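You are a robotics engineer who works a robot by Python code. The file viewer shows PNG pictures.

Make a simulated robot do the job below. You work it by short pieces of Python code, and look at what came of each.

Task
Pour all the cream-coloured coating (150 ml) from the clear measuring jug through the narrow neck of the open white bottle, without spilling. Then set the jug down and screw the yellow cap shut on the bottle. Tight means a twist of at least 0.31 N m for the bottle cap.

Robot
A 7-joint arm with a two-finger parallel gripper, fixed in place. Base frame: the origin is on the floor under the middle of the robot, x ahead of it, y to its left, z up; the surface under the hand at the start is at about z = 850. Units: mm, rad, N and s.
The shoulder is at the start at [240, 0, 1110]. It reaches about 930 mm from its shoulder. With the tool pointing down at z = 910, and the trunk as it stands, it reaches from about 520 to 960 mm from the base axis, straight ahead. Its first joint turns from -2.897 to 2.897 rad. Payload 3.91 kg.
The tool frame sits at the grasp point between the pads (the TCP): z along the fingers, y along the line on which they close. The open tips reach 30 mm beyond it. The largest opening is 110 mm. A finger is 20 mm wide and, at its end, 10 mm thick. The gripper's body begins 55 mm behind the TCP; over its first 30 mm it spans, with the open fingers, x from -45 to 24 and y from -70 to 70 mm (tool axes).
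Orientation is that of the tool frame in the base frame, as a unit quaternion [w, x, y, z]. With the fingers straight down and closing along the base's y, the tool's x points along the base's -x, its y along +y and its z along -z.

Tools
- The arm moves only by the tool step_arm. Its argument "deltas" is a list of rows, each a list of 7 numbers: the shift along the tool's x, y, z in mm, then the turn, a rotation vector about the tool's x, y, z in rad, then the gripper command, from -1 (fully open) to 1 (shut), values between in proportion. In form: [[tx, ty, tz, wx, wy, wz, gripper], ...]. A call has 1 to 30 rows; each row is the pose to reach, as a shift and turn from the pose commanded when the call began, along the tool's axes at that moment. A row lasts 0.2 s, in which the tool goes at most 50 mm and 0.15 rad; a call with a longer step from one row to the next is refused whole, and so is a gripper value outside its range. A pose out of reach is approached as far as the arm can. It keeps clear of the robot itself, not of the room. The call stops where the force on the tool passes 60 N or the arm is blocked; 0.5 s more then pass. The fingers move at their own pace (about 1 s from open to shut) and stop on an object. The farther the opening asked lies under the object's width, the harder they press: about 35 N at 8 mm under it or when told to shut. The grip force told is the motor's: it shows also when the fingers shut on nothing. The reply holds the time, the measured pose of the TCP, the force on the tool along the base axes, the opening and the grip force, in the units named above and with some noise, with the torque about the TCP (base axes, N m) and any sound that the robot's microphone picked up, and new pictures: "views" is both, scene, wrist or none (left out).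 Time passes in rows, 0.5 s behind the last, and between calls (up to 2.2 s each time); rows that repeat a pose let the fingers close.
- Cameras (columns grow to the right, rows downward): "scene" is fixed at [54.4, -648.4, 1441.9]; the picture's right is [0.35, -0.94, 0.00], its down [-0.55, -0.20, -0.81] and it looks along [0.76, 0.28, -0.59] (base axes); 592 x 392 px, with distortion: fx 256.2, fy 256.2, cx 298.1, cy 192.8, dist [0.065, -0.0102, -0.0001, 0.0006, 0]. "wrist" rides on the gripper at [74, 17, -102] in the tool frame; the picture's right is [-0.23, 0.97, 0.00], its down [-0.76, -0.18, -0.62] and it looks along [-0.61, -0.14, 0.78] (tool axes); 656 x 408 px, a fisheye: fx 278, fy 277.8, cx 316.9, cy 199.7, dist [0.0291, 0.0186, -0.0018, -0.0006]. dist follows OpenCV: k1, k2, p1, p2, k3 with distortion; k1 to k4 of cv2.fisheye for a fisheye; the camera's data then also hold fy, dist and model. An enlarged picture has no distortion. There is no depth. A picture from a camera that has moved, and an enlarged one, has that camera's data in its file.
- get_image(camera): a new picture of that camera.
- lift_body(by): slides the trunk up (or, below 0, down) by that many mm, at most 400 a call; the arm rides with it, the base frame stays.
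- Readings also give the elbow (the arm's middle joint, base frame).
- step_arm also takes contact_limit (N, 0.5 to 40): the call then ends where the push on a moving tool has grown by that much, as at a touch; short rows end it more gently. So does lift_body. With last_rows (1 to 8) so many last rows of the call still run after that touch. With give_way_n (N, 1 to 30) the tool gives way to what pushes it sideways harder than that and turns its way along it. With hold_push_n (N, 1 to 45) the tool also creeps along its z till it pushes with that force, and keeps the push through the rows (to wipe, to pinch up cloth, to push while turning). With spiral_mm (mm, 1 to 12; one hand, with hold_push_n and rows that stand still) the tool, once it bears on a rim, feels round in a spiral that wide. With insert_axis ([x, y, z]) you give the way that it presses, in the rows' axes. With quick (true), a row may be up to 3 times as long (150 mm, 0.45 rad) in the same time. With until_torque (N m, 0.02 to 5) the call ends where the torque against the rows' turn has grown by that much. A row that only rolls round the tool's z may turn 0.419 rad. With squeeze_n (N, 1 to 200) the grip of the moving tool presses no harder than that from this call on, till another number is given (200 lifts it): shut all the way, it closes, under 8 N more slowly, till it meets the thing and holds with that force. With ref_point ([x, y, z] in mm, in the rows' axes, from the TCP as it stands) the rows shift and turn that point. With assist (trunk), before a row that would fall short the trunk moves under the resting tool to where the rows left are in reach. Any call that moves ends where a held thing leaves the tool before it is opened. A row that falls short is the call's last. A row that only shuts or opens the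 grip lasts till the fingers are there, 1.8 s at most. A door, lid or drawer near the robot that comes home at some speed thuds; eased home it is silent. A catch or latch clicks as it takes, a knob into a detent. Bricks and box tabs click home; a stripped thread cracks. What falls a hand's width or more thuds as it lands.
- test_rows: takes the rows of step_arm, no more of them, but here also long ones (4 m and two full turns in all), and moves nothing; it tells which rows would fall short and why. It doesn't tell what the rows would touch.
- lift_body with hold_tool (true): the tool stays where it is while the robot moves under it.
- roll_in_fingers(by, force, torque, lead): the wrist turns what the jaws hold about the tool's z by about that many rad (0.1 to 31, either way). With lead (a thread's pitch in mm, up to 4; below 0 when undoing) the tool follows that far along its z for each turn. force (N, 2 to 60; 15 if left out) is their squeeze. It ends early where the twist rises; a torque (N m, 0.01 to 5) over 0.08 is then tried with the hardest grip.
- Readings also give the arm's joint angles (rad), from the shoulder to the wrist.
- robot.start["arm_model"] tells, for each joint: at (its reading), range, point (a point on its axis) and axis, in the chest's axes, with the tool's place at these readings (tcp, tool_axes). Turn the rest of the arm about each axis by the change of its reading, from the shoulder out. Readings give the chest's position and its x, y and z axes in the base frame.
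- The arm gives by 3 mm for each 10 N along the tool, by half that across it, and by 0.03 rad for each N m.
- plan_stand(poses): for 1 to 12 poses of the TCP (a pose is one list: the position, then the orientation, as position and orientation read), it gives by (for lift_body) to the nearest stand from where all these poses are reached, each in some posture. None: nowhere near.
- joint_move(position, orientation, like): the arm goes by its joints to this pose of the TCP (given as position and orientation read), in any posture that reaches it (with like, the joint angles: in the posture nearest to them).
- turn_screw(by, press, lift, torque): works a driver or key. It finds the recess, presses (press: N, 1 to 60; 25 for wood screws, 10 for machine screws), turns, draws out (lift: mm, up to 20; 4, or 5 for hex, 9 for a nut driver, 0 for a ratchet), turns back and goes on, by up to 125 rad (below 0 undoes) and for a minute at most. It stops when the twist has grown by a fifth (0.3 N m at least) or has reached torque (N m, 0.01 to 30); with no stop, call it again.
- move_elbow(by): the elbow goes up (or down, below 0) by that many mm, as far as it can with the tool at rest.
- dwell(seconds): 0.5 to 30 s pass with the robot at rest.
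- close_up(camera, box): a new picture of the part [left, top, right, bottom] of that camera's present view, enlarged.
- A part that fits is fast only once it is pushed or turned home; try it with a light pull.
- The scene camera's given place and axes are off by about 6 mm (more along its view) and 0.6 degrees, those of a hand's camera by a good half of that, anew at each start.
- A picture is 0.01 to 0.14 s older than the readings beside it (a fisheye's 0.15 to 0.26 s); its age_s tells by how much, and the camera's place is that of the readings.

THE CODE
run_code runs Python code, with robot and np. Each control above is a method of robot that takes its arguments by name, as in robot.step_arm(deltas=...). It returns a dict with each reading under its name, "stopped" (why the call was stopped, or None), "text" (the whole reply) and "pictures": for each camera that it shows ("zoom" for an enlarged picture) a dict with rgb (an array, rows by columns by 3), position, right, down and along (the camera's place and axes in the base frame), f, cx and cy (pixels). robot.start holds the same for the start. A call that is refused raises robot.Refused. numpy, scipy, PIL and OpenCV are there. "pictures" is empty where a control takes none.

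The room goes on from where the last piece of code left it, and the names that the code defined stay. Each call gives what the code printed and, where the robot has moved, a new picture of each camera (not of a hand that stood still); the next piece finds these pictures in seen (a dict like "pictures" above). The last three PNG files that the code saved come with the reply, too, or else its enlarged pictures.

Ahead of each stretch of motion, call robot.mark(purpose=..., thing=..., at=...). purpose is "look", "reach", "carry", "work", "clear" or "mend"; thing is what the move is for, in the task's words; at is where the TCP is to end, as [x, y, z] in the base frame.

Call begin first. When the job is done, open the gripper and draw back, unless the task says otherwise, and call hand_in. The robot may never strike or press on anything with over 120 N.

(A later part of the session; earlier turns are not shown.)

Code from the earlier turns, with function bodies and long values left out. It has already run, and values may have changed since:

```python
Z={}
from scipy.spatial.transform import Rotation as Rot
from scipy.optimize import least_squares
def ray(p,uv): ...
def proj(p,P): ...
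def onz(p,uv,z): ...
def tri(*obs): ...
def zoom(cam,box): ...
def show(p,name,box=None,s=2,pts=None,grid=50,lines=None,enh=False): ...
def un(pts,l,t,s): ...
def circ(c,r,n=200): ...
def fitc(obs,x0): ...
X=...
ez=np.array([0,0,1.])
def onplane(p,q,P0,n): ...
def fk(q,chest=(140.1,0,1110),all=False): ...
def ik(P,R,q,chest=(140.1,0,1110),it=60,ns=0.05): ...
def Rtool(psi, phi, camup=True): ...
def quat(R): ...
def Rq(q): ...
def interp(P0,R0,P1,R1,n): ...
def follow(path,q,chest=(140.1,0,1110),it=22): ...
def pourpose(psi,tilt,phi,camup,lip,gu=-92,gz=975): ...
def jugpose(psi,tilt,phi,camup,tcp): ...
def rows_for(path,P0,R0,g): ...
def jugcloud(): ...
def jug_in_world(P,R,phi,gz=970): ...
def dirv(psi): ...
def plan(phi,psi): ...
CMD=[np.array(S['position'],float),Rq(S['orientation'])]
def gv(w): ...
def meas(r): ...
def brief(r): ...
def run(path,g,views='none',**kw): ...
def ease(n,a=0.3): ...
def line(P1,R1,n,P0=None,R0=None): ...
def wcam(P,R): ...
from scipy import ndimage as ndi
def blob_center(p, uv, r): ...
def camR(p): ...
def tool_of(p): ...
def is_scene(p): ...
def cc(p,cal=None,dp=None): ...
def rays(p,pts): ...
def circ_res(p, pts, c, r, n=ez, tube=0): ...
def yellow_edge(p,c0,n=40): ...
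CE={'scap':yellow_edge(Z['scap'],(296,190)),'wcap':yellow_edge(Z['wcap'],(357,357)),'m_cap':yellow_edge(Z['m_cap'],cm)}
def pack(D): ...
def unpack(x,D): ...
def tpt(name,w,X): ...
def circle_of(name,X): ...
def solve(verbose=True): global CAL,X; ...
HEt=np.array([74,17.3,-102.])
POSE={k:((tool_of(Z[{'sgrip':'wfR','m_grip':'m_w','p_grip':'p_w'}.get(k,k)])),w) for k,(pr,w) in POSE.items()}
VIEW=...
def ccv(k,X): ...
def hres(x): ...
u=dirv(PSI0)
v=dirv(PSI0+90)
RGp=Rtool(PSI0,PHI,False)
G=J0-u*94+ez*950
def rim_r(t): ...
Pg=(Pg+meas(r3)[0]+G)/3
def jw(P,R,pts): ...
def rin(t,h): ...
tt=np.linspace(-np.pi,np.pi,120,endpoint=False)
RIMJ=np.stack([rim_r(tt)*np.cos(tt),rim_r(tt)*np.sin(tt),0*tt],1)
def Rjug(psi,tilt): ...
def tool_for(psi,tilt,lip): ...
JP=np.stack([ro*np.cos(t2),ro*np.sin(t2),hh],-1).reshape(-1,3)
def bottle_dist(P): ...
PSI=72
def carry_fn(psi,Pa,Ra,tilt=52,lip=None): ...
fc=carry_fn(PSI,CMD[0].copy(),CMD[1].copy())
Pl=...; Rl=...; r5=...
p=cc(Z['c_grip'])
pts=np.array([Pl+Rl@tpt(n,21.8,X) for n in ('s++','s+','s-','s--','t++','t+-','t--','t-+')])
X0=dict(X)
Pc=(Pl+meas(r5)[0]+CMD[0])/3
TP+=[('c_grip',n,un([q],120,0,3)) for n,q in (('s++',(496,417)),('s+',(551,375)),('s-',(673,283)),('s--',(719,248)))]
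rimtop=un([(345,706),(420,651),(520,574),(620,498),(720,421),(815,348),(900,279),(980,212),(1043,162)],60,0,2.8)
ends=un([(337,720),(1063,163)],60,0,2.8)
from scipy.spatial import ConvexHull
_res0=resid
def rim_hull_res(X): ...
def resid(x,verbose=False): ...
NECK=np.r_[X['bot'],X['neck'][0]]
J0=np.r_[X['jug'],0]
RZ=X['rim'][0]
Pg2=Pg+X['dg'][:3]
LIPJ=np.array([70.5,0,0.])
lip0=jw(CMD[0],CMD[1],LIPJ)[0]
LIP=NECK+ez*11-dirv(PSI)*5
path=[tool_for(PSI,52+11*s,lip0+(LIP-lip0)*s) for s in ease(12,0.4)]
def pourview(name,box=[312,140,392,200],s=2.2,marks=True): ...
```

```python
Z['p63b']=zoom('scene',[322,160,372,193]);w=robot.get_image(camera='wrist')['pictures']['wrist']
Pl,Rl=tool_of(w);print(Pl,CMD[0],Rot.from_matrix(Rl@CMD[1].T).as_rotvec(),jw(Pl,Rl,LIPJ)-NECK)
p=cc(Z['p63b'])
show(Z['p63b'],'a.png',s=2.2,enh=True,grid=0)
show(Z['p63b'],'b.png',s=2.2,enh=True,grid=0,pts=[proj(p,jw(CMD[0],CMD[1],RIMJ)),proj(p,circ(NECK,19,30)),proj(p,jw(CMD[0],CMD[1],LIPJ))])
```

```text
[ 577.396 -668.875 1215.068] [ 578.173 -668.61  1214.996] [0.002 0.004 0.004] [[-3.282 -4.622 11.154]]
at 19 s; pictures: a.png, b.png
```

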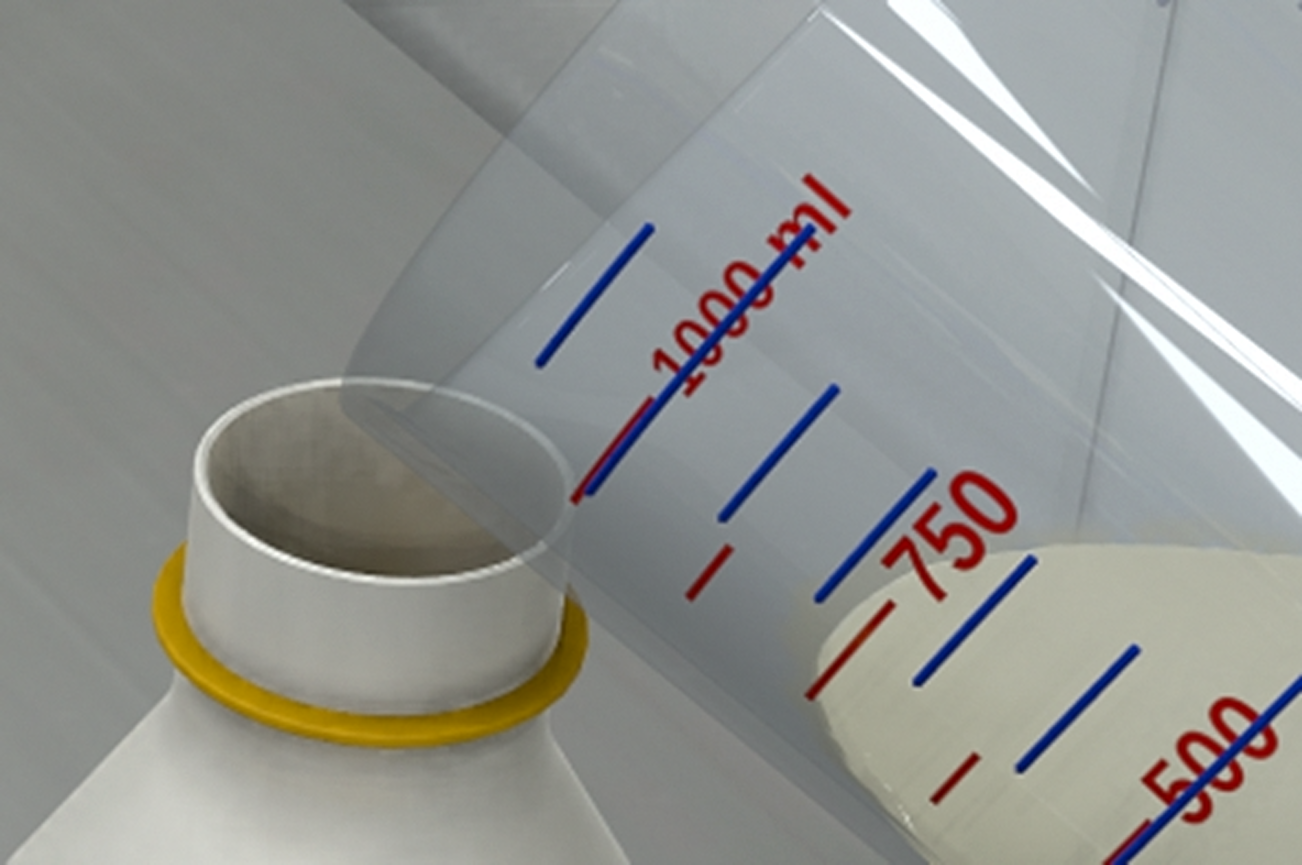

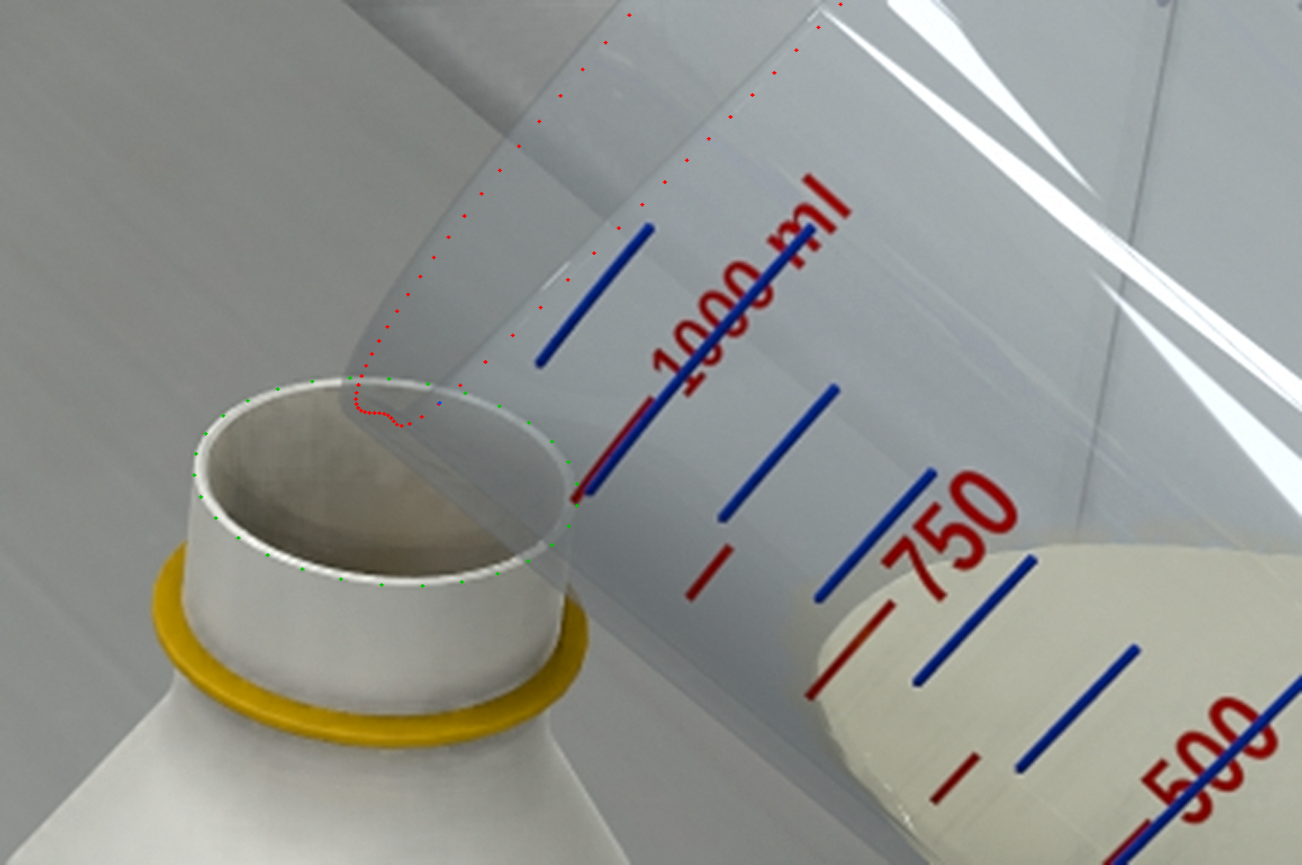

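```python
TILT=[63.0];LIPNOW=[LIP.copy()]
def tilt_to(t1,n,lip=None,a=0.15,hold=0,**kw):
    t0=TILT[0];l0=LIPNOW[0];l1=l0 if lip is None else lip
    path=[tool_for(PSI,t0+(t1-t0)*s,l0+(l1-l0)*s) for s in ease(n,a)]
    r=run(path+[path[-1]]*hold,1,**kw);TILT[0]=t1;LIPNOW[0]=l1.copy();return r
LIP=NECK+ez*10.5-dirv(PSI)*4.5+dirv(PSI-90)*0.8
robot.mark(purpose='work',thing='cream-coloured coating',at=[float(x) for x in tool_for(PSI,105,LIP)[0]])
r7=tilt_to(72,18,LIP)
pourview('p72',box=[318,155,388,205],marks=False)
```

```text
{'time_s': 23.1, 'stopped': None, 'position': [584.6, -649.7, 1230.0], 'orientation': [-0.427, -0.499, 0.686, -0.312], 'force': [0.6, 0.7, -3.3], 'wrist_torque': [0.01, -0.02, -0.03], 'opening': 21.8, 'grasp_force': 35.2, 'joint angles': [0.326, 1.581, 1.136, 1.168, -1.866, -0.948, -2.662], 'chest position': [140.2, -0.4, 1167.1]}
  >> joints allow a turn about the tool's z of: [5.585, -0.349]
  err [-1.067 -1.564 -0.691] [ 0.001 -0.002  0.002]
at 24 s; pictures: scene, wrist, p72.png
```

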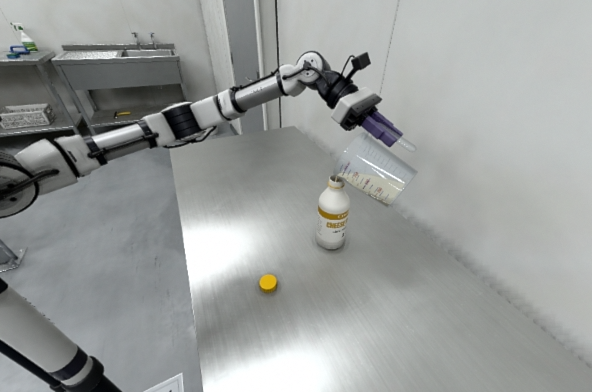

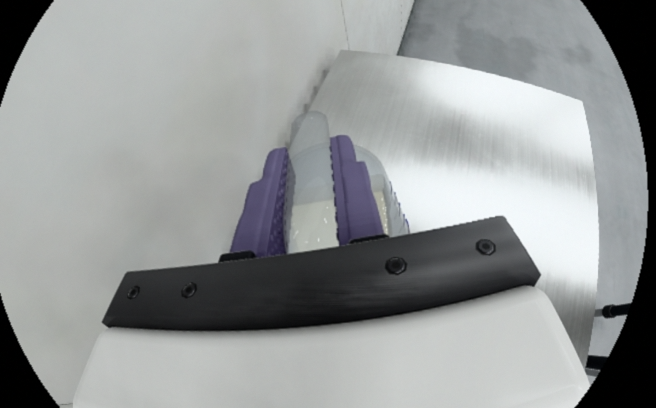

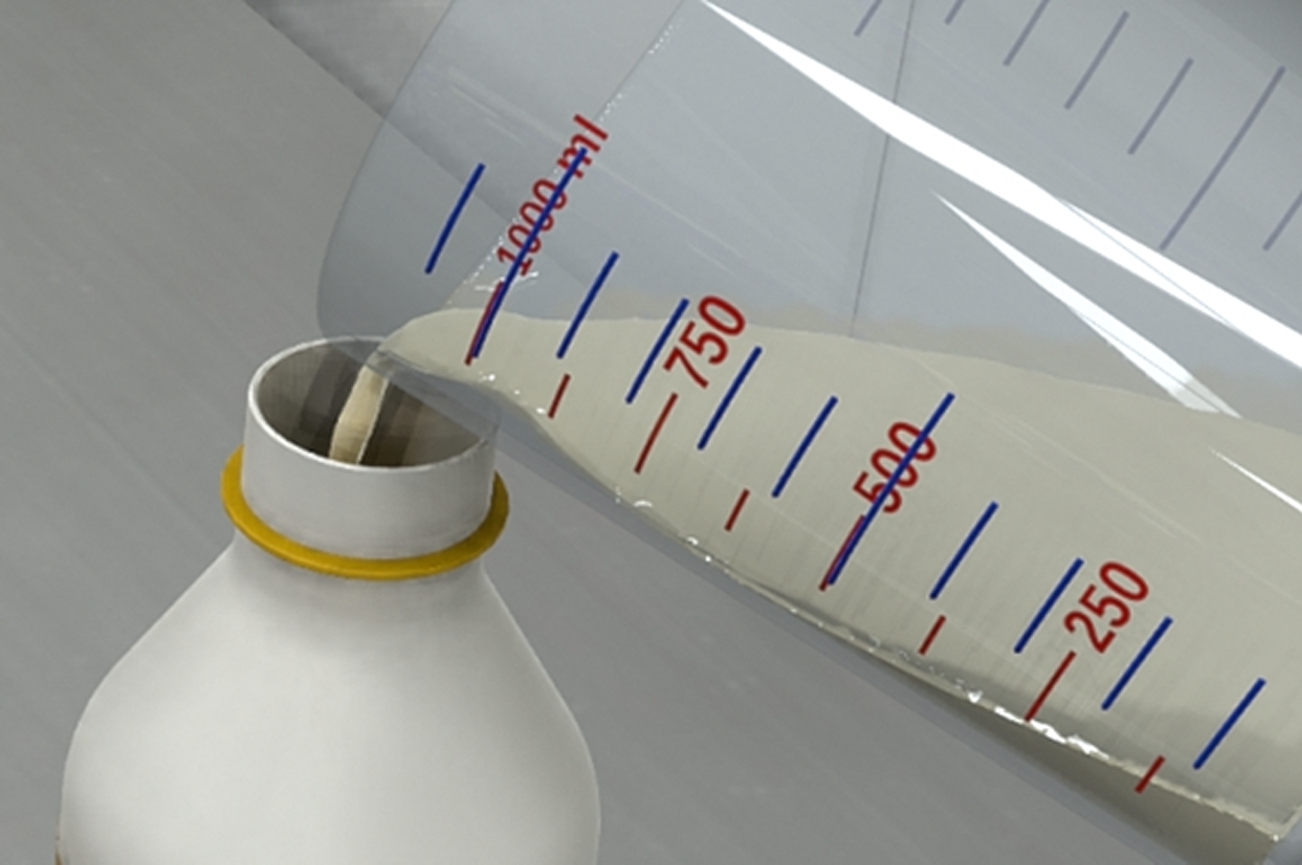

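```python
LIP=NECK+ez*10.5-dirv(PSI)*5+dirv(PSI-90)*0.8
r8=tilt_to(81,30,LIP,a=0.06)
pourview('p81',box=[318,150,398,205],marks=False)
```

```text
{'time_s': 32.3, 'stopped': None, 'position': [593.5, -626.3, 1244.1], 'orientation': [-0.481, -0.473, 0.65, -0.349], 'force': [1.1, -0.3, -2.8], 'wrist_torque': [0.0, -0.02, 0.0], 'opening': 21.8, 'grasp_force': 34.9, 'joint angles': [0.248, 1.485, 1.073, 1.285, -1.885, -0.855, -2.621], 'chest position': [140.3, 1.0, 1169.1]}
  >> joints allow a turn about the tool's z of: [5.585, -0.873]
  err [ 0.708 -0.094  0.743] [0.001 0.001 0.001]
at 33 s; pictures: scene, wrist, p81.png
```

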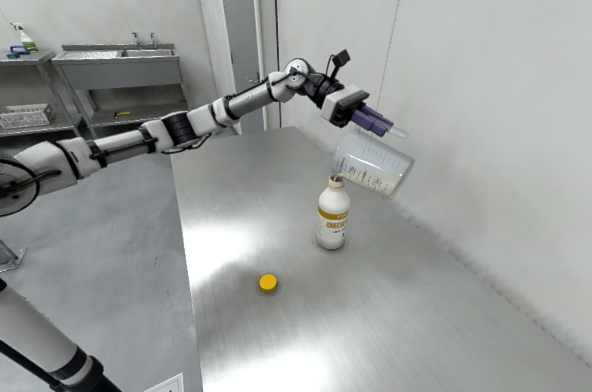

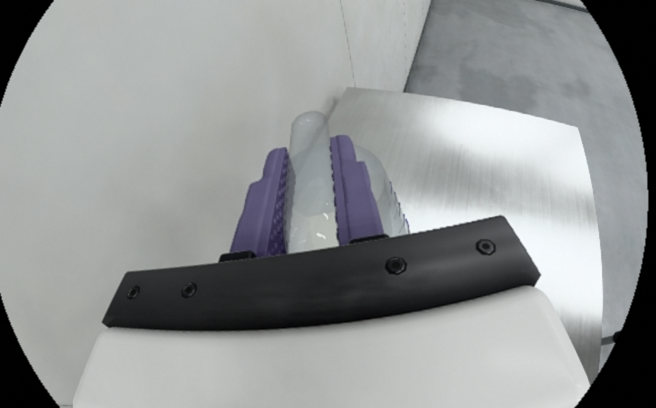

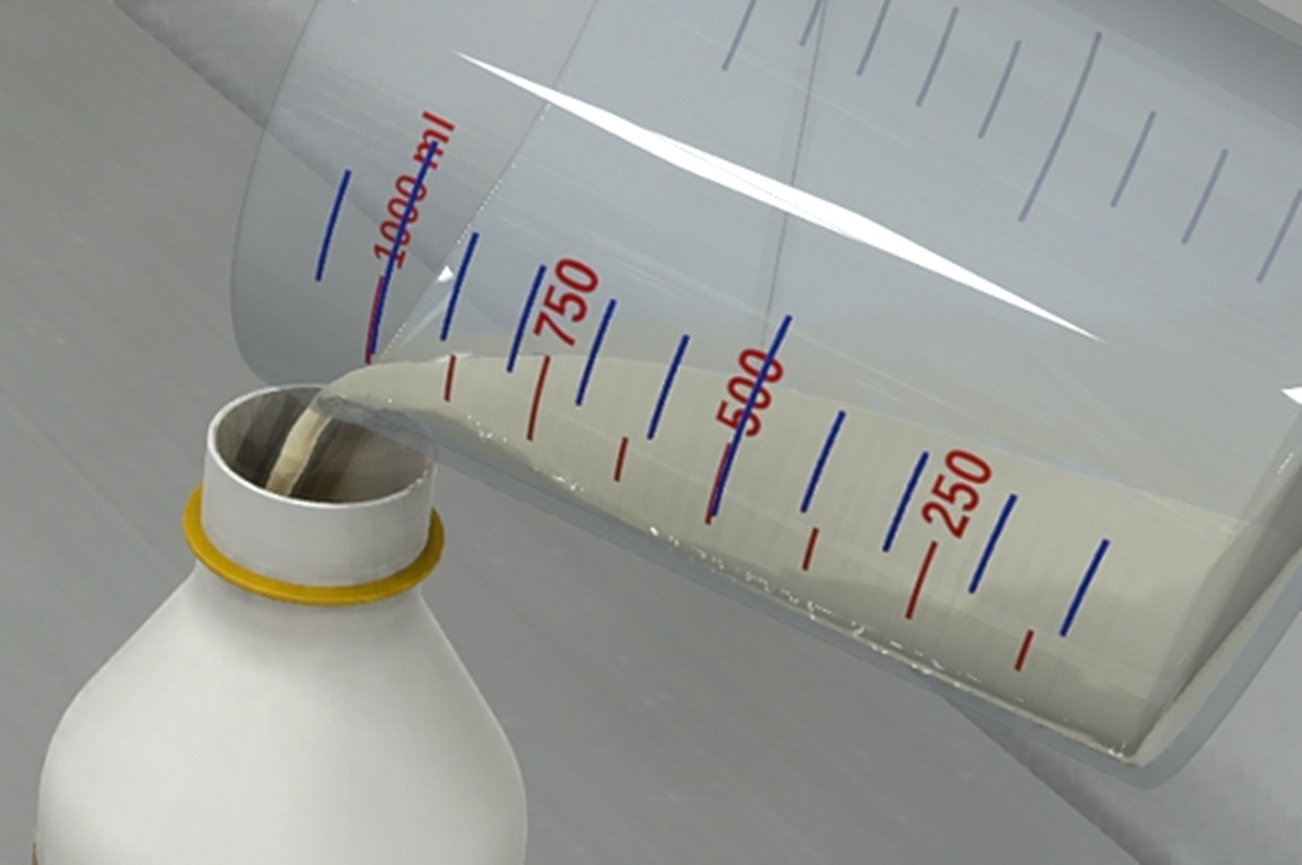

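```python
LIP=NECK+ez*10.5-dirv(PSI)*5.5+dirv(PSI-90)*0.5
r9=tilt_to(95,30,LIP,a=0.06)
pourview('p95',box=[318,145,408,205],marks=False)
```

```text
{'time_s': 41.6, 'stopped': None, 'position': [604.7, -589.3, 1254.9], 'orientation': [-0.557, -0.427, 0.587, -0.404], 'force': [0.3, -0.1, -1.2], 'wrist_torque': [0.1, -0.05, 0.01], 'opening': 21.7, 'grasp_force': 35.5, 'joint angles': [0.159, 1.318, 0.979, 1.435, -1.932, -0.731, -2.519], 'chest position': [140.8, -0.9, 1168.5]}
  >> joints allow a turn about the tool's z of: [5.585, -0.524]
  err [ 0.055 -0.544 -0.44 ] [ 0.001  0.001 -0.   ]
at 42 s; pictures: scene, wrist, p95.png
```

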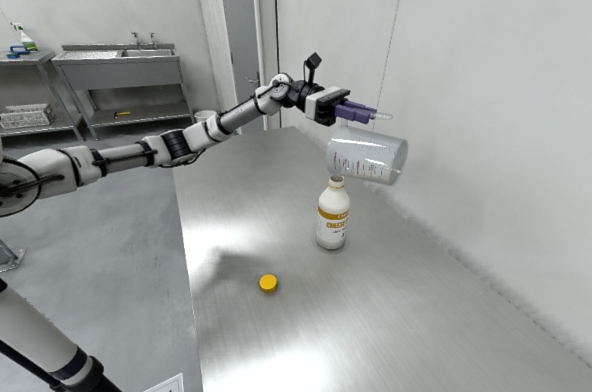

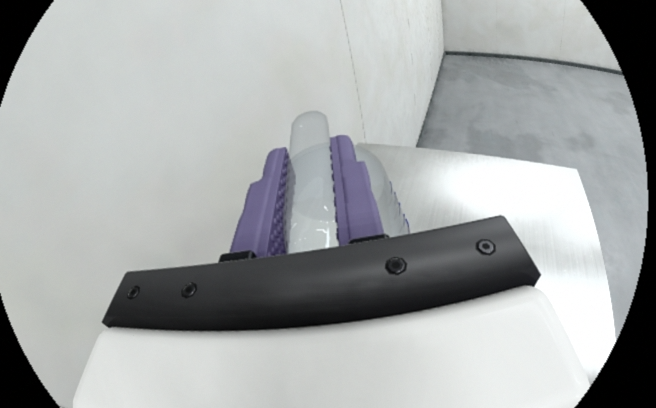

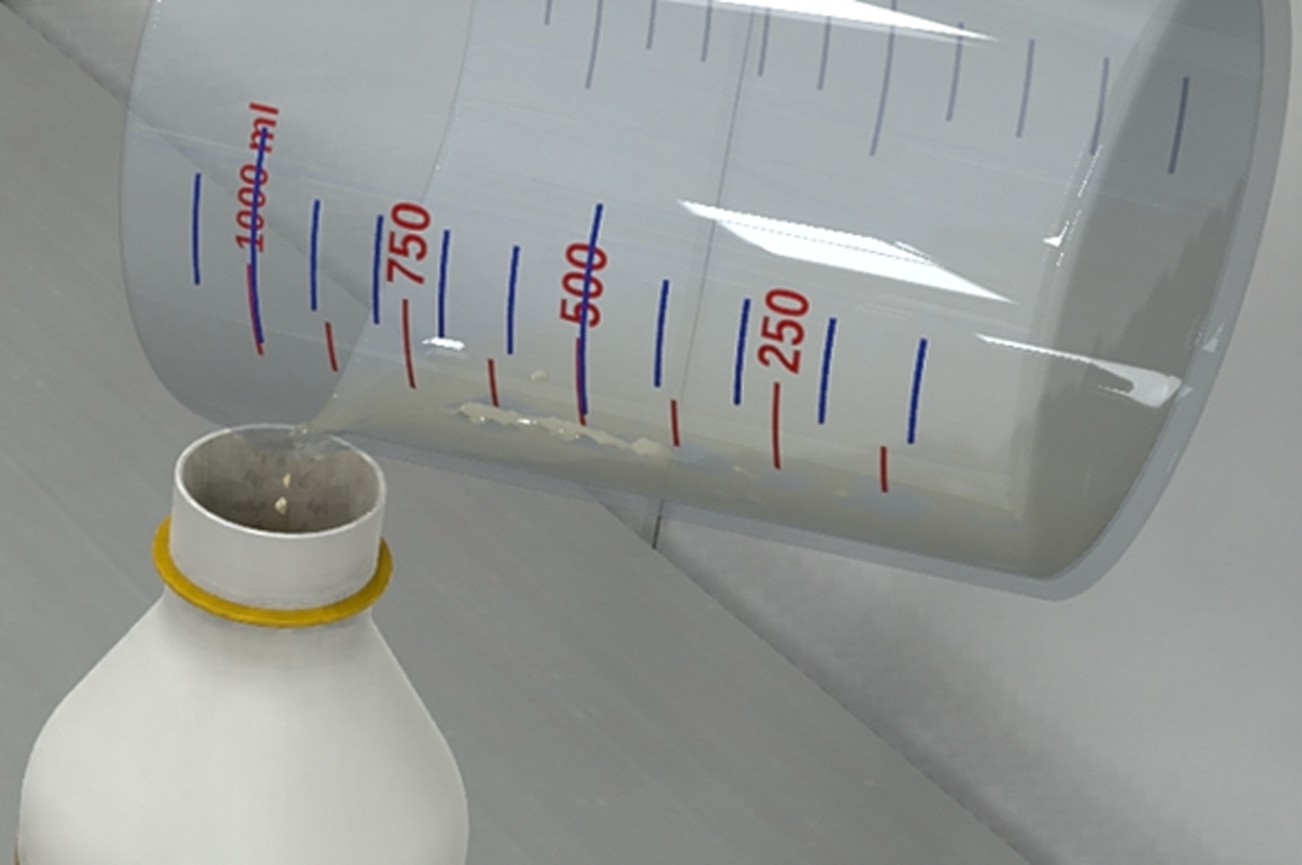

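```python
LIP=NECK+ez*10-dirv(PSI)*3+dirv(PSI-90)*0.3
print(min(bottle_dist(jw(*tool_for(PSI,t,LIP),JP)) for t in (100,110,118)),robot.test_rows(deltas=rows_for([tool_for(PSI,t,LIP) for t in (105,118)],CMD[0],CMD[1],1))['text'])
robot.mark(purpose='work',thing='cream-coloured coating',at=[float(x) for x in tool_for(PSI,117,LIP)[0]])
r10=tilt_to(117,20,LIP,a=0.25)
pourview('p117',box=[308,125,408,200],marks=False)
r11=robot.dwell(seconds=5);brief(r11)
pourview('p117b',box=[308,125,408,200],marks=False)
```

```text
8.522788370481749 every row is in reach
{'time_s': 49.0, 'stopped': None, 'position': [624.7, -525.9, 1252.4], 'orientation': [0.657, 0.342, -0.471, 0.479], 'force': [0.8, -0.6, -1.8], 'wrist_torque': [0.06, -0.04, 0.0], 'opening': 21.7, 'grasp_force': 35.3, 'joint angles': [0.134, 0.998, 0.78, 1.564, -2.11, -0.672, -2.185], 'chest position': [140.8, -0.5, 1167.2]}
  >> joints allow a turn about the tool's z of: [5.236, -1.222]
  err [-0.624 -1.434 -1.037] [ 0.003 -0.003  0.002]
{'time_s': 55.2, 'stopped': None, 'position': [624.6, -525.9, 1252.6], 'orientation': [0.657, 0.341, -0.472, 0.479], 'force': [0.6, 0.2, -0.6], 'wrist_torque': [0.1, -0.03, -0.03], 'opening': 21.7, 'grasp_force': 35.5, 'joint angles': [0.134, 1.0, 0.78, 1.564, -2.11, -0.674, -2.187], 'chest position': [140.8, -0.5, 1167.2]}
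  >> mean force: [-0.01, -0.04, -1.65]
at 55 s; pictures: scene, wrist, p117.png, p117b.png
```

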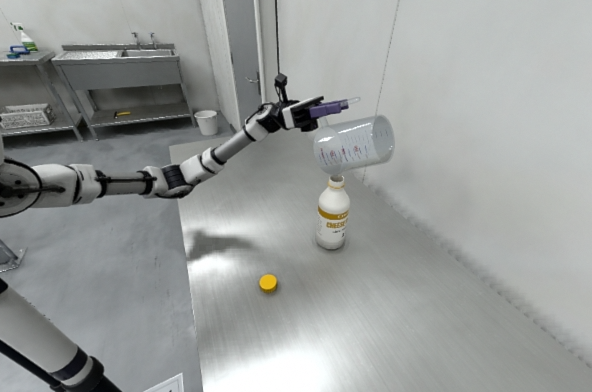

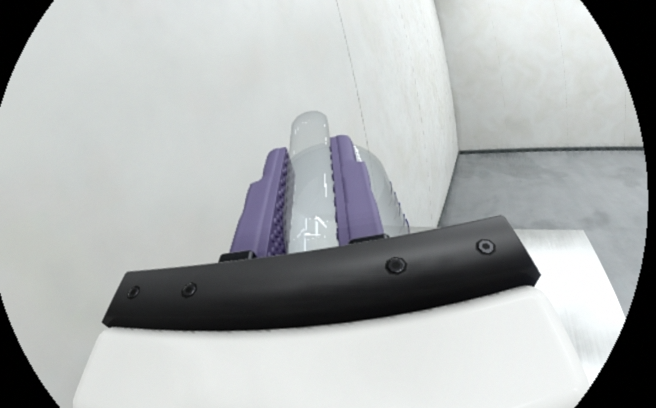

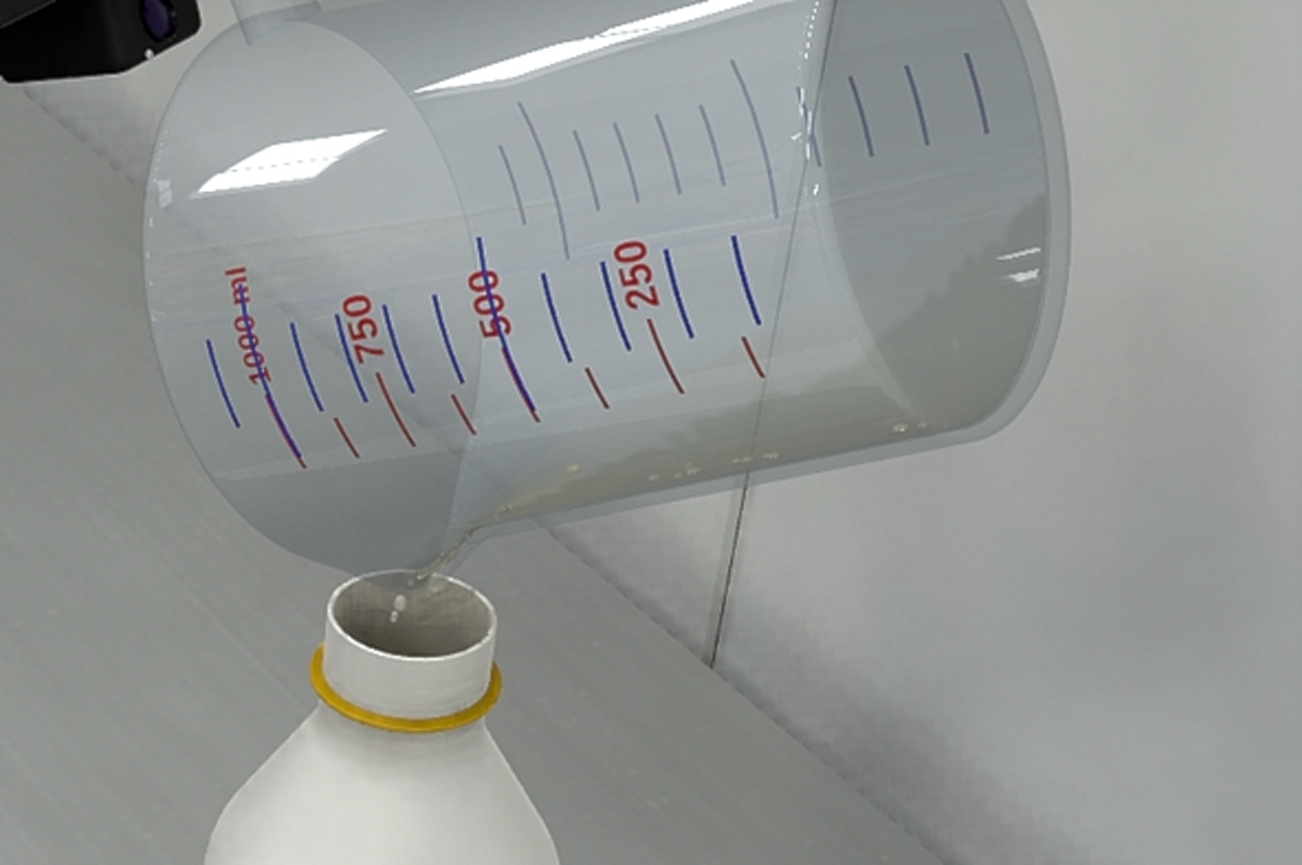

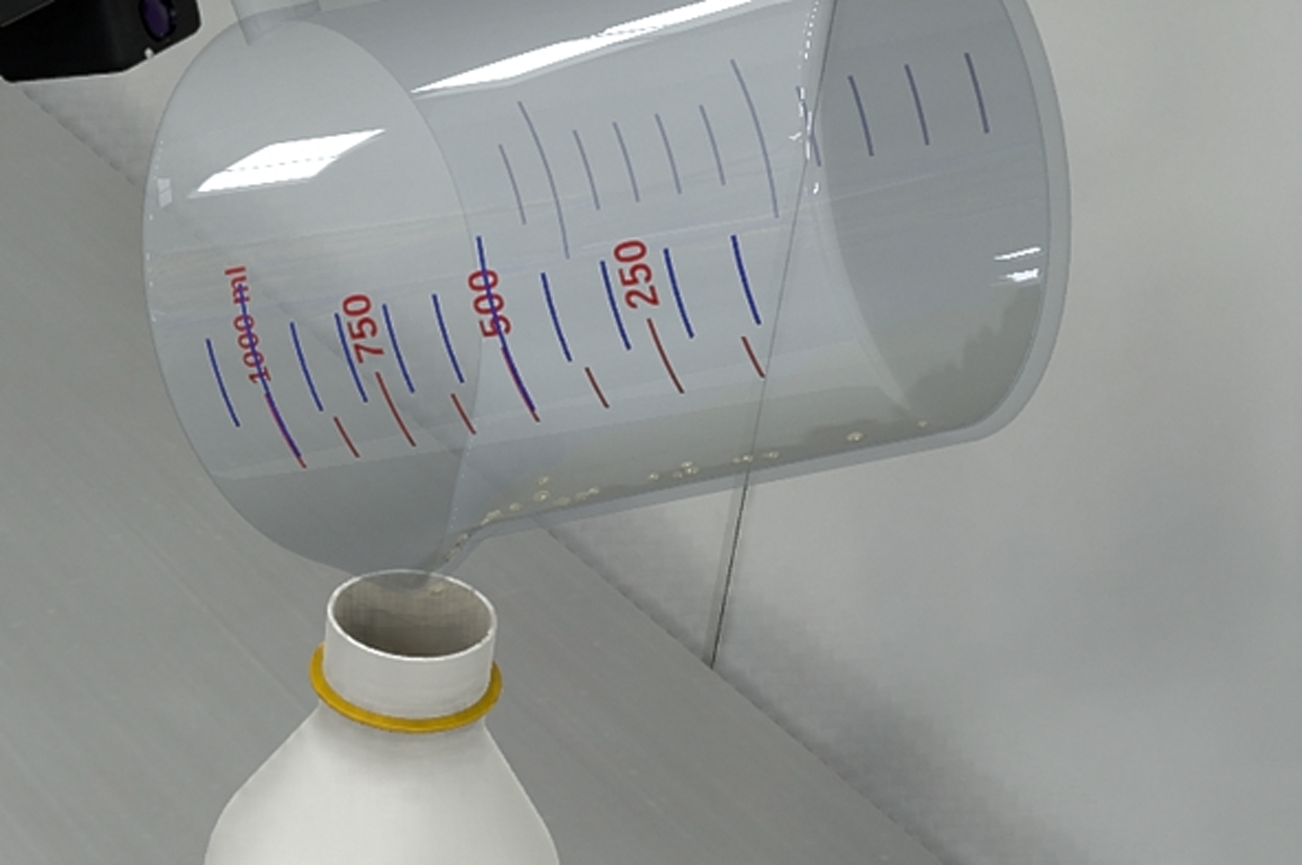

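```python
def retime(dense,amax=0.14,dmax=40,sig=6,nmax=30,a=0.2):
    P=np.array([p for p,_ in dense]);Q=Rot.from_matrix(np.array([r for _,r in dense])).as_quat()
    for i in range(1,len(Q)):
        if Q[i]@Q[i-1]<0:Q[i]*=-1
    def metric(P,Q):
        R=Rot.from_quat(Q);return np.r_[0,np.cumsum(np.maximum(np.linalg.norm((R[:-1].inv()*R[1:]).as_rotvec(),axis=1)/amax,np.linalg.norm(np.diff(P,axis=0),axis=1)/dmax)+1e-9)]
    m=metric(P,Q);t=np.linspace(0,m[-1],int(m[-1]*8)+2)
    A=np.stack([np.interp(t,m,c) for c in np.c_[P,Q].T],1)
    if sig:
        k=4*sig;B=np.vstack([2*A[0]-A[k:0:-1],A,2*A[-1]-A[-2:-k-2:-1]]);A=ndi.gaussian_filter1d(B,sig,axis=0)[k:-k]
    m=metric(A[:,:3],A[:,3:])
    for n in range(3,200):
        s=ease(n,a)
        if np.diff(np.r_[0,s]).max()*m[-1]<=1.0:break
    if n>nmax: print('needs',n)
    B=np.stack([np.interp(s*m[-1],m,c) for c in A.T],1)
    out=[(b[:3],Rot.from_quat(b[3:]).as_matrix()) for b in B];out[-1]=dense[-1]
    return out
Pe,Re=fc(1.0);lipe=jw(Pe,Re,LIPJ)[0]
dense=[tool_for(PSI,t,LIP+(lipe-LIP)*np.clip((85-t)/33,0,1)**1.5+ez*5*np.sin(np.pi*(117-t)/65)) for t in np.linspace(117,52,60)]
dense+=[fc(s) for s in np.linspace(0.99,0,100)]+[(G+ez*z,RGp) for z in np.linspace(49,10,20)]
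path=retime(dense,amax=0.146,dmax=35,a=0.15)
print(len(path),[round(bottle_dist(jw(P,R,JP))) for P,R in path],[round(jw(P,R,JP)[:,2].min()) for P,R in path[-8:]])
print(robot.test_rows(deltas=rows_for(path[:30],CMD[0],CMD[1],1))['text'])
```

```text
29 [9, 9, 10, 11, 12, 14, 16, 19, 23, 29, 37, 47, 57, 65, 69, 71, 70, 69, 68, 70, 76, 88, 105, 126, 148, 171, 181, 182, 183] [972, 961, 947, 931, 909, 883, 866, 859]
every row is in reach
at 55 s; pictures: scene, wrist
```

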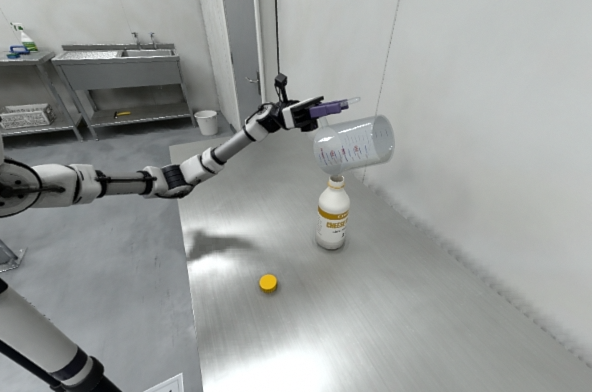

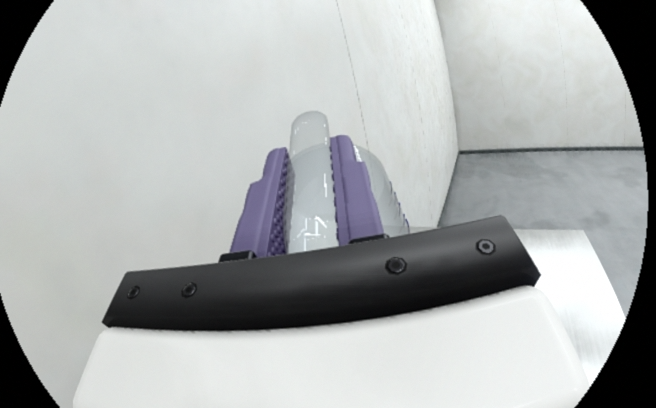

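```python
def lip_ret(t):
    a=np.clip((117-t)/28,0,1);a=np.sin(a*np.pi/2);b=np.clip((85-t)/33,0,1)**1.5
    d=lipe-LIP;return LIP+ez*d[2]*a+np.r_[d[:2],0]*b
dense=[tool_for(PSI,t,lip_ret(t)) for t in np.linspace(117,52,60)]
dense+=[fc(s) for s in np.linspace(0.99,0,100)]+[(G+ez*z,RGp) for z in np.linspace(49,9,20)]
path=retime(dense,amax=0.146,dmax=35,a=0.17)
print(len(path),[round(bottle_dist(jw(P,R,JP))) for P,R in path])
t=robot.test_rows(deltas=rows_for(path,CMD[0],CMD[1],1))['text'];print(t)
assert 'every row' in t and len(path)<=30
robot.mark(purpose='carry',thing='measuring jug',at=[float(x) for x in G])
r12=run(path,1)
if not r12['stopped']:
    r13=run([(G+ez*z,RGp) for z in (6,3.5,1.5,0,-1,-2,-3)],1,contact_limit=2.5)
Z['d_sc']=zoom('scene',[335,245,470,355]);Z['d_bot']=zoom('scene',[285,165,380,260])
```

```text
29 [10, 12, 17, 21, 24, 24, 24, 25, 26, 29, 37, 47, 57, 65, 69, 71, 70, 69, 68, 70, 77, 90, 108, 130, 153, 174, 181, 182, 183]
every row is in reach
{'time_s': 61.3, 'stopped': None, 'position': [370.4, -710.5, 958.0], 'orientation': [0.064, 0.392, 0.917, -0.026], 'force': [0.0, 0.7, -1.1], 'wrist_torque': [0.11, 0.09, 0.0], 'opening': 21.7, 'grasp_force': 35.5, 'joint angles': [1.056, 1.588, 1.651, 0.716, -1.527, -1.454, -0.969], 'chest position': [139.3, 0.6, 1168.6]}
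  >> joints allow a turn about the tool's z of: [3.84, -1.92]
  err [ 0.38   0.017 -1.   ] [ 0.003 -0.001  0.004]
{'time_s': 63.3, 'stopped': "stopped in row 7: the force on the tool changed by as much as was asked; the commanded pose now lies on the row's line, as far along as the tool got", 'position': [370.9, -711.5, 951.5], 'orientation': [0.064, 0.392, 0.917, -0.026], 'force': [-0.6, 0.3, -1.9], 'wrist_torque': [0.09, 0.11, -0.01], 'opening': 21.7, 'grasp_force': 35.3, 'joint angles': [1.058, 1.576, 1.648, 0.712, -1.517, -1.447, -0.97], 'chest position': [139.2, 0.7, 1168.6]}
  >> joints allow a turn about the tool's z of: [3.84, -1.92]
  >> stopped in row 7: the force on the tool changed by as much as was asked; the commanded pose now lies on the row's line, as far along as the tool got
  err [ 0.88  -0.983  4.5  ] [ 0.003 -0.001  0.004]
at 63 s; pictures: scene, wrist, 090_zoom.png, 091_zoom.png
```

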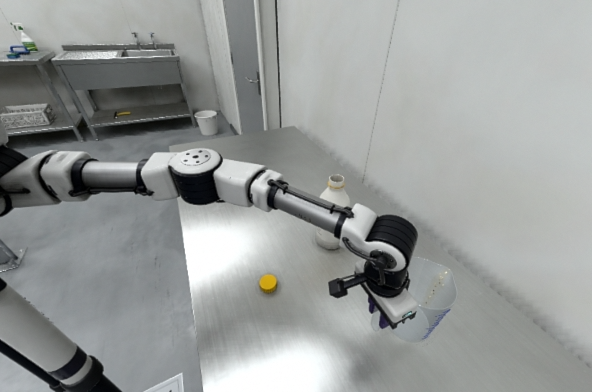

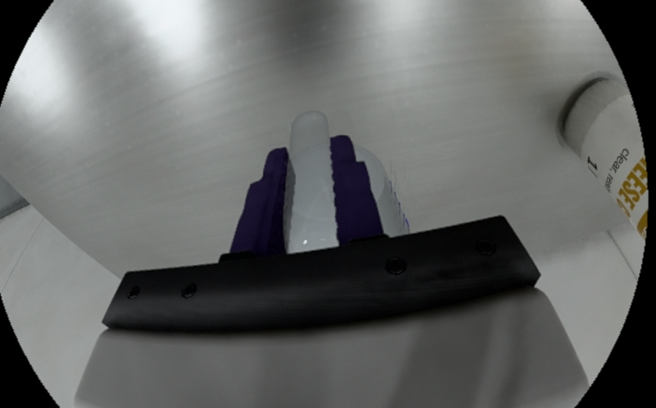

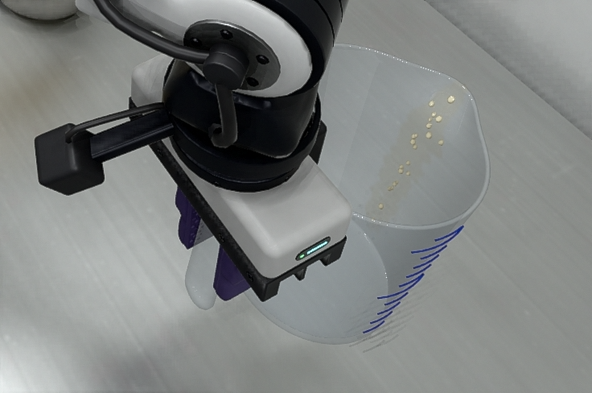

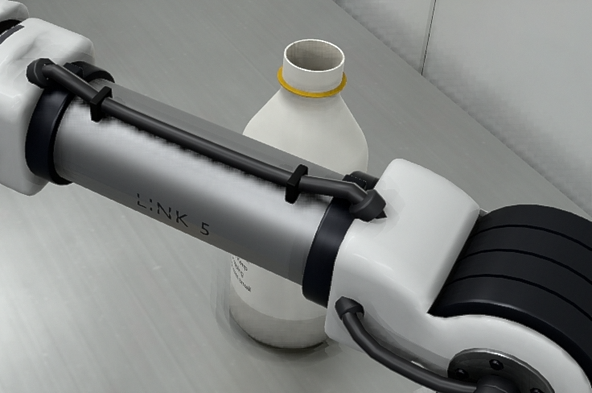

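```python
CAP=X['cap'][:3].copy();print(CAP)
Pn,Rn=CMD[0].copy(),CMD[1].copy()
Pn=np.array([370.2,-710.8,950.6]);CMD[0]=Pn.copy();CMD[1]=RGp.copy()
PSC=10
Rc=Rtool(PSC,90,False);Pcap=np.r_[CAP[:2],880.5];Ppc=Pcap+ez*38
Pd=Pn-ez*0.8;Pup=Pd-RGp[:,2]*78
def bez(Ps,s):
    Ps=[np.array(p,float) for p in Ps]
    while len(Ps)>1: Ps=[(1-s)*a+s*b for a,b in zip(Ps,Ps[1:])]
    return Ps[0]
rv=Rot.from_matrix(Rc@RGp.T).as_rotvec()
dense=[(Pd+(Pup-Pd)*s,RGp) for s in np.linspace(0,0.8,15)]
Pq=dense[-1][0]
for s in np.linspace(0.01,1,80):
    w=np.clip((s-0.12)/0.75,0,1);w=w*w*(3-2*w)
    dense.append((bez([Pq,Pq+ez*75-u*10,Ppc+ez*130,Ppc],s),Rot.from_rotvec(rv*w).as_matrix()@RGp))
mv=retime(dense,amax=0.14,dmax=40,sig=3,a=0.25)
print(len(mv));print(np.array([p for p,_ in mv]).round(0).tolist())
Rn2=Rtool(70,90,False)
print(robot.test_rows(deltas=rows_for(mv[1::2]+[(Pcap,Rc),(Pcap+ez*200,Rc),(NECK+ez*70,Rn2),(NECK+ez*20,Rn2)],CMD[0],CMD[1],1))['text'])
robot.mark(purpose='clear',thing='measuring jug',at=[float(x) for x in Pup])
path=[(Pd,RGp),(Pd,RGp)];gs=[1,gv(46)]
r14=run(path,gs)
robot.mark(purpose='reach',thing='yellow cap',at=[float(x) for x in Pcap])
r15=run(mv,list(np.linspace(gv(50),gv(66),len(mv))),views='both')
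Z['k_cap']=zoom('wrist',[255,75,375,195]);Z['k_sc']=zoom('scene',[215,225,315,315]);Z['k_jug']=zoom('scene',[360,245,470,355])
```

```text
[ 402.245 -444.489  863.913]
14
[[369.0, -710.0, 958.0], [367.0, -707.0, 983.0], [364.0, -701.0, 1017.0], [366.0, -672.0, 1043.0], [371.0, -637.0, 1049.0], [375.0, -609.0, 1048.0], [379.0, -582.0, 1044.0], [383.0, -555.0, 1037.0], [388.0, -527.0, 1026.0], [393.0, -497.0, 1008.0], [398.0, -469.0, 982.0], [401.0, -451.0, 951.0], [402.0, -446.0, 927.0], [402.0, -444.0, 918.0]]
every row is in reach
{'time_s': 64.9, 'stopped': None, 'position': [369.8, -711.3, 949.1], 'orientation': [0.064, 0.392, 0.917, -0.027], 'force': [-1.0, -0.4, 0.6], 'wrist_torque': [0.02, 0.0, 0.0], 'opening': 45.8, 'grasp_force': 0.1, 'joint angles': [1.059, 1.571, 1.648, 0.71, -1.515, -1.443, -0.969], 'chest position': [139.2, 0.7, 1168.6]}
  >> joints allow a turn about the tool's z of: [3.84, -1.92]
  err [-0.4 -0.5 -0.7] [ 0.001 -0.     0.004]
{'time_s': 68.5, 'stopped': None, 'position': [401.5, -444.7, 916.4], 'orientation': [0.0, -0.086, 0.996, 0.0], 'force': [-0.1, 0.6, 0.1], 'wrist_torque': [0.02, 0.02, -0.03], 'opening': 68.5, 'grasp_force': 0.1, 'joint angles': [0.274, 1.576, 1.698, 1.902, -1.534, -1.449, -2.351], 'chest position': [139.2, 0.7, 1168.6]}
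  >> joints allow a turn about the tool's z of: [5.236, -0.698]
  err [-0.745 -0.211 -2.1  ] [-0.     0.    -0.002]
at 69 s; pictures: scene, wrist, 096_zoom.png, 097_zoom.png, 098_zoom.png
```

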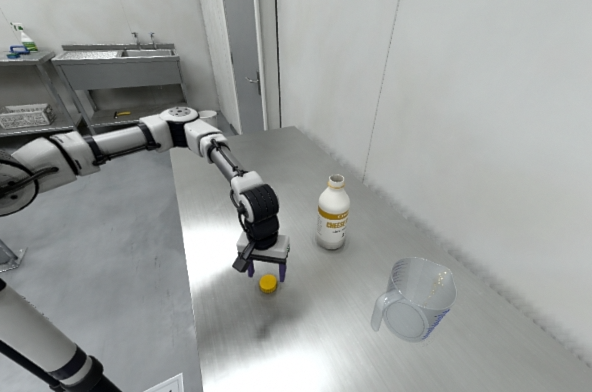

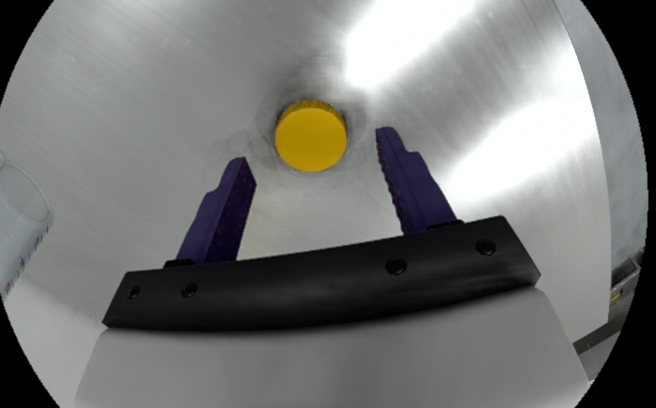

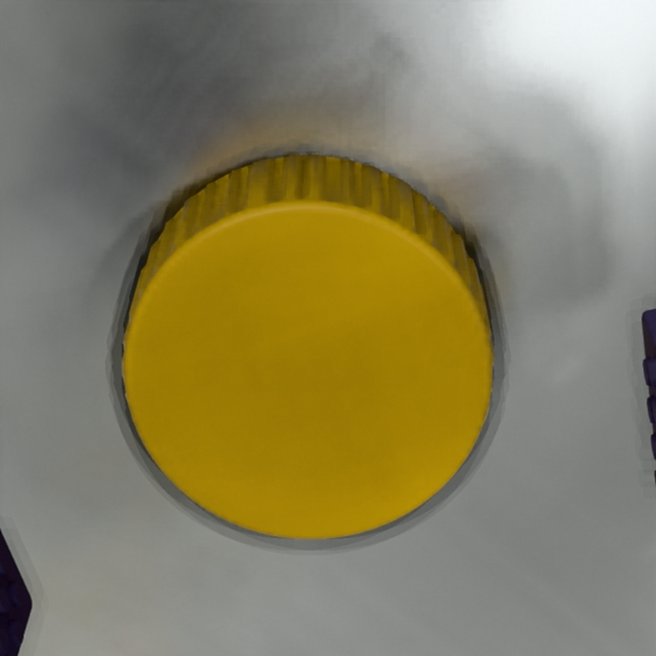

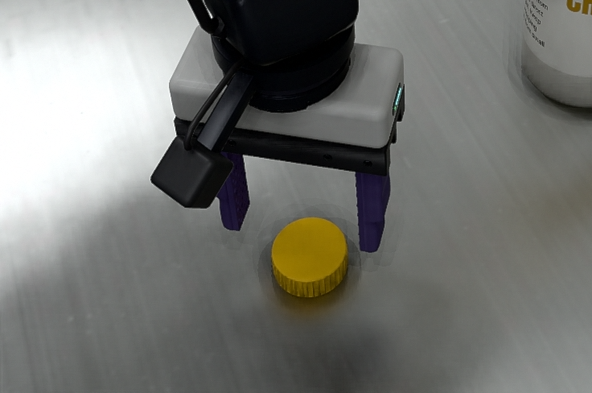

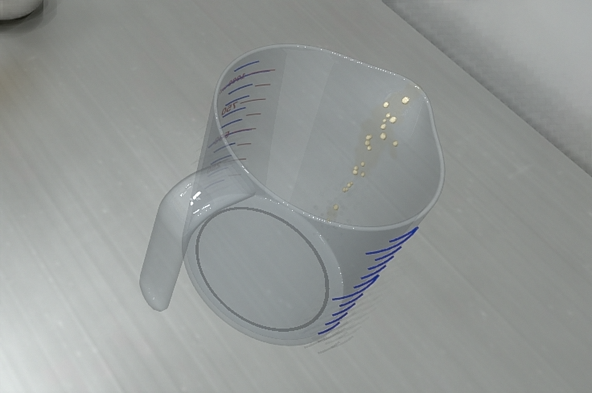

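```python
def yellow_edge2(p,c0,n=48,fr=0.72):
    im=p['rgb'].astype(float);y=(im[...,0]+im[...,1])/2-im[...,2];out=[]
    for t in np.linspace(0,2*np.pi,n,endpoint=False):
        s=np.arange(5,330,0.25);U=c0[0]+s*np.cos(t);V=c0[1]+s*np.sin(t)
        val=ndi.map_coordinates(y,[V,U],order=1,mode='constant',cval=np.nan)
        drop=np.r_[np.zeros(12),val[:-24]-val[24:],np.zeros(12)];drop[~np.isfinite(drop)]=0
        k=np.argmax(drop>0.17*val[:20].mean())
        if k>0:
            k=k+np.argmax(drop[k:k+24]);out.append((U[k],V[k]))
    return np.array(out)
CE['k_cap']=yellow_edge2(Z['k_cap'],(308,368))
Pk,Rk=tool_of(Z['k_cap']);print(Pk,meas(r15)[0],CMD[0])
p=cc(Z['k_cap'])
for z in (862,863,864,865,866):
    r=least_squares(lambda x:circ_res(p,CE['k_cap'],np.r_[x[:2],z],x[2]),[402,-444,21.7],loss='soft_l1',f_scale=0.2);print(z,r.x,r.fun.std().round(2),'in tool',Rk.T@(np.r_[r.x[:2],z]-Pk))
botK=[(310,155),(260,160),(210,181),(170,213),(360,163),(410,187),(450,222)]
for z in (846,847,848,849,850): print(z,[np.hypot(*(onz(p,q,z)[:2]-CAP[:2])).round(1) for q in botK])
show(Z['k_cap'],'a.png',box=[90,120,530,570],s=2.2,pts=[CE['k_cap'],proj(p,circ(CAP,21.7,50))],grid=0)
Z['k_sc2']=zoom('scene',[235,250,301,316]);ps=cc(Z['k_sc2'])
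show(Z['k_sc2'],'b.png',box=[120,40,480,300],s=3,enh=True,pts=[proj(ps,[Pk+Rk@tpt(n,68.5,X) for n in ('t++','t+-','t--','t-+')]),proj(ps,circ(CAP,21.7,30))],grid=0)
```

```text
[ 401.896 -444.959  916.675] [ 401.5 -444.7  916.4] [ 402.245 -444.489  918.5  ]
862 [ 404.226 -446.126   22.094] 0.27 in tool [-2.197 -1.517 54.672]
863 [ 403.736 -446.077   21.951] 0.27 in tool [-1.721 -1.385 53.672]
864 [ 403.247 -446.027   21.809] 0.27 in tool [-1.245 -1.253 52.673]
865 [ 402.757 -445.978   21.666] 0.27 in tool [-0.769 -1.121 51.674]
866 [ 402.267 -445.928   21.524] 0.27 in tool [-0.293 -0.989 50.675]
846 [np.float64(19.9), np.float64(20.6), np.float64(21.5), np.float64(22.6), np.float64(19.5), np.float64(19.4), np.float64(19.8)]
847 [np.float64(20.2), np.float64(20.9), np.float64(21.7), np.float64(22.7), np.float64(19.8), np.float64(19.7), np.float64(20.0)]
848 [np.float64(20.6), np.float64(21.2), np.float64(21.9), np.float64(22.8), np.float64(20.2), np.float64(19.9), np.float64(20.1)]
849 [np.float64(20.9), np.float64(21.5), np.float64(22.1), np.float64(22.9), np.float64(20.5), np.float64(20.2), np.float64(20.3)]
850 [np.float64(21.2), np.float64(21.8), np.float64(22.4), np.float64(23.1), np.float64(20.8), np.float64(20.4), np.float64(20.5)]
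at 69 s; pictures: a.png, b.png
```

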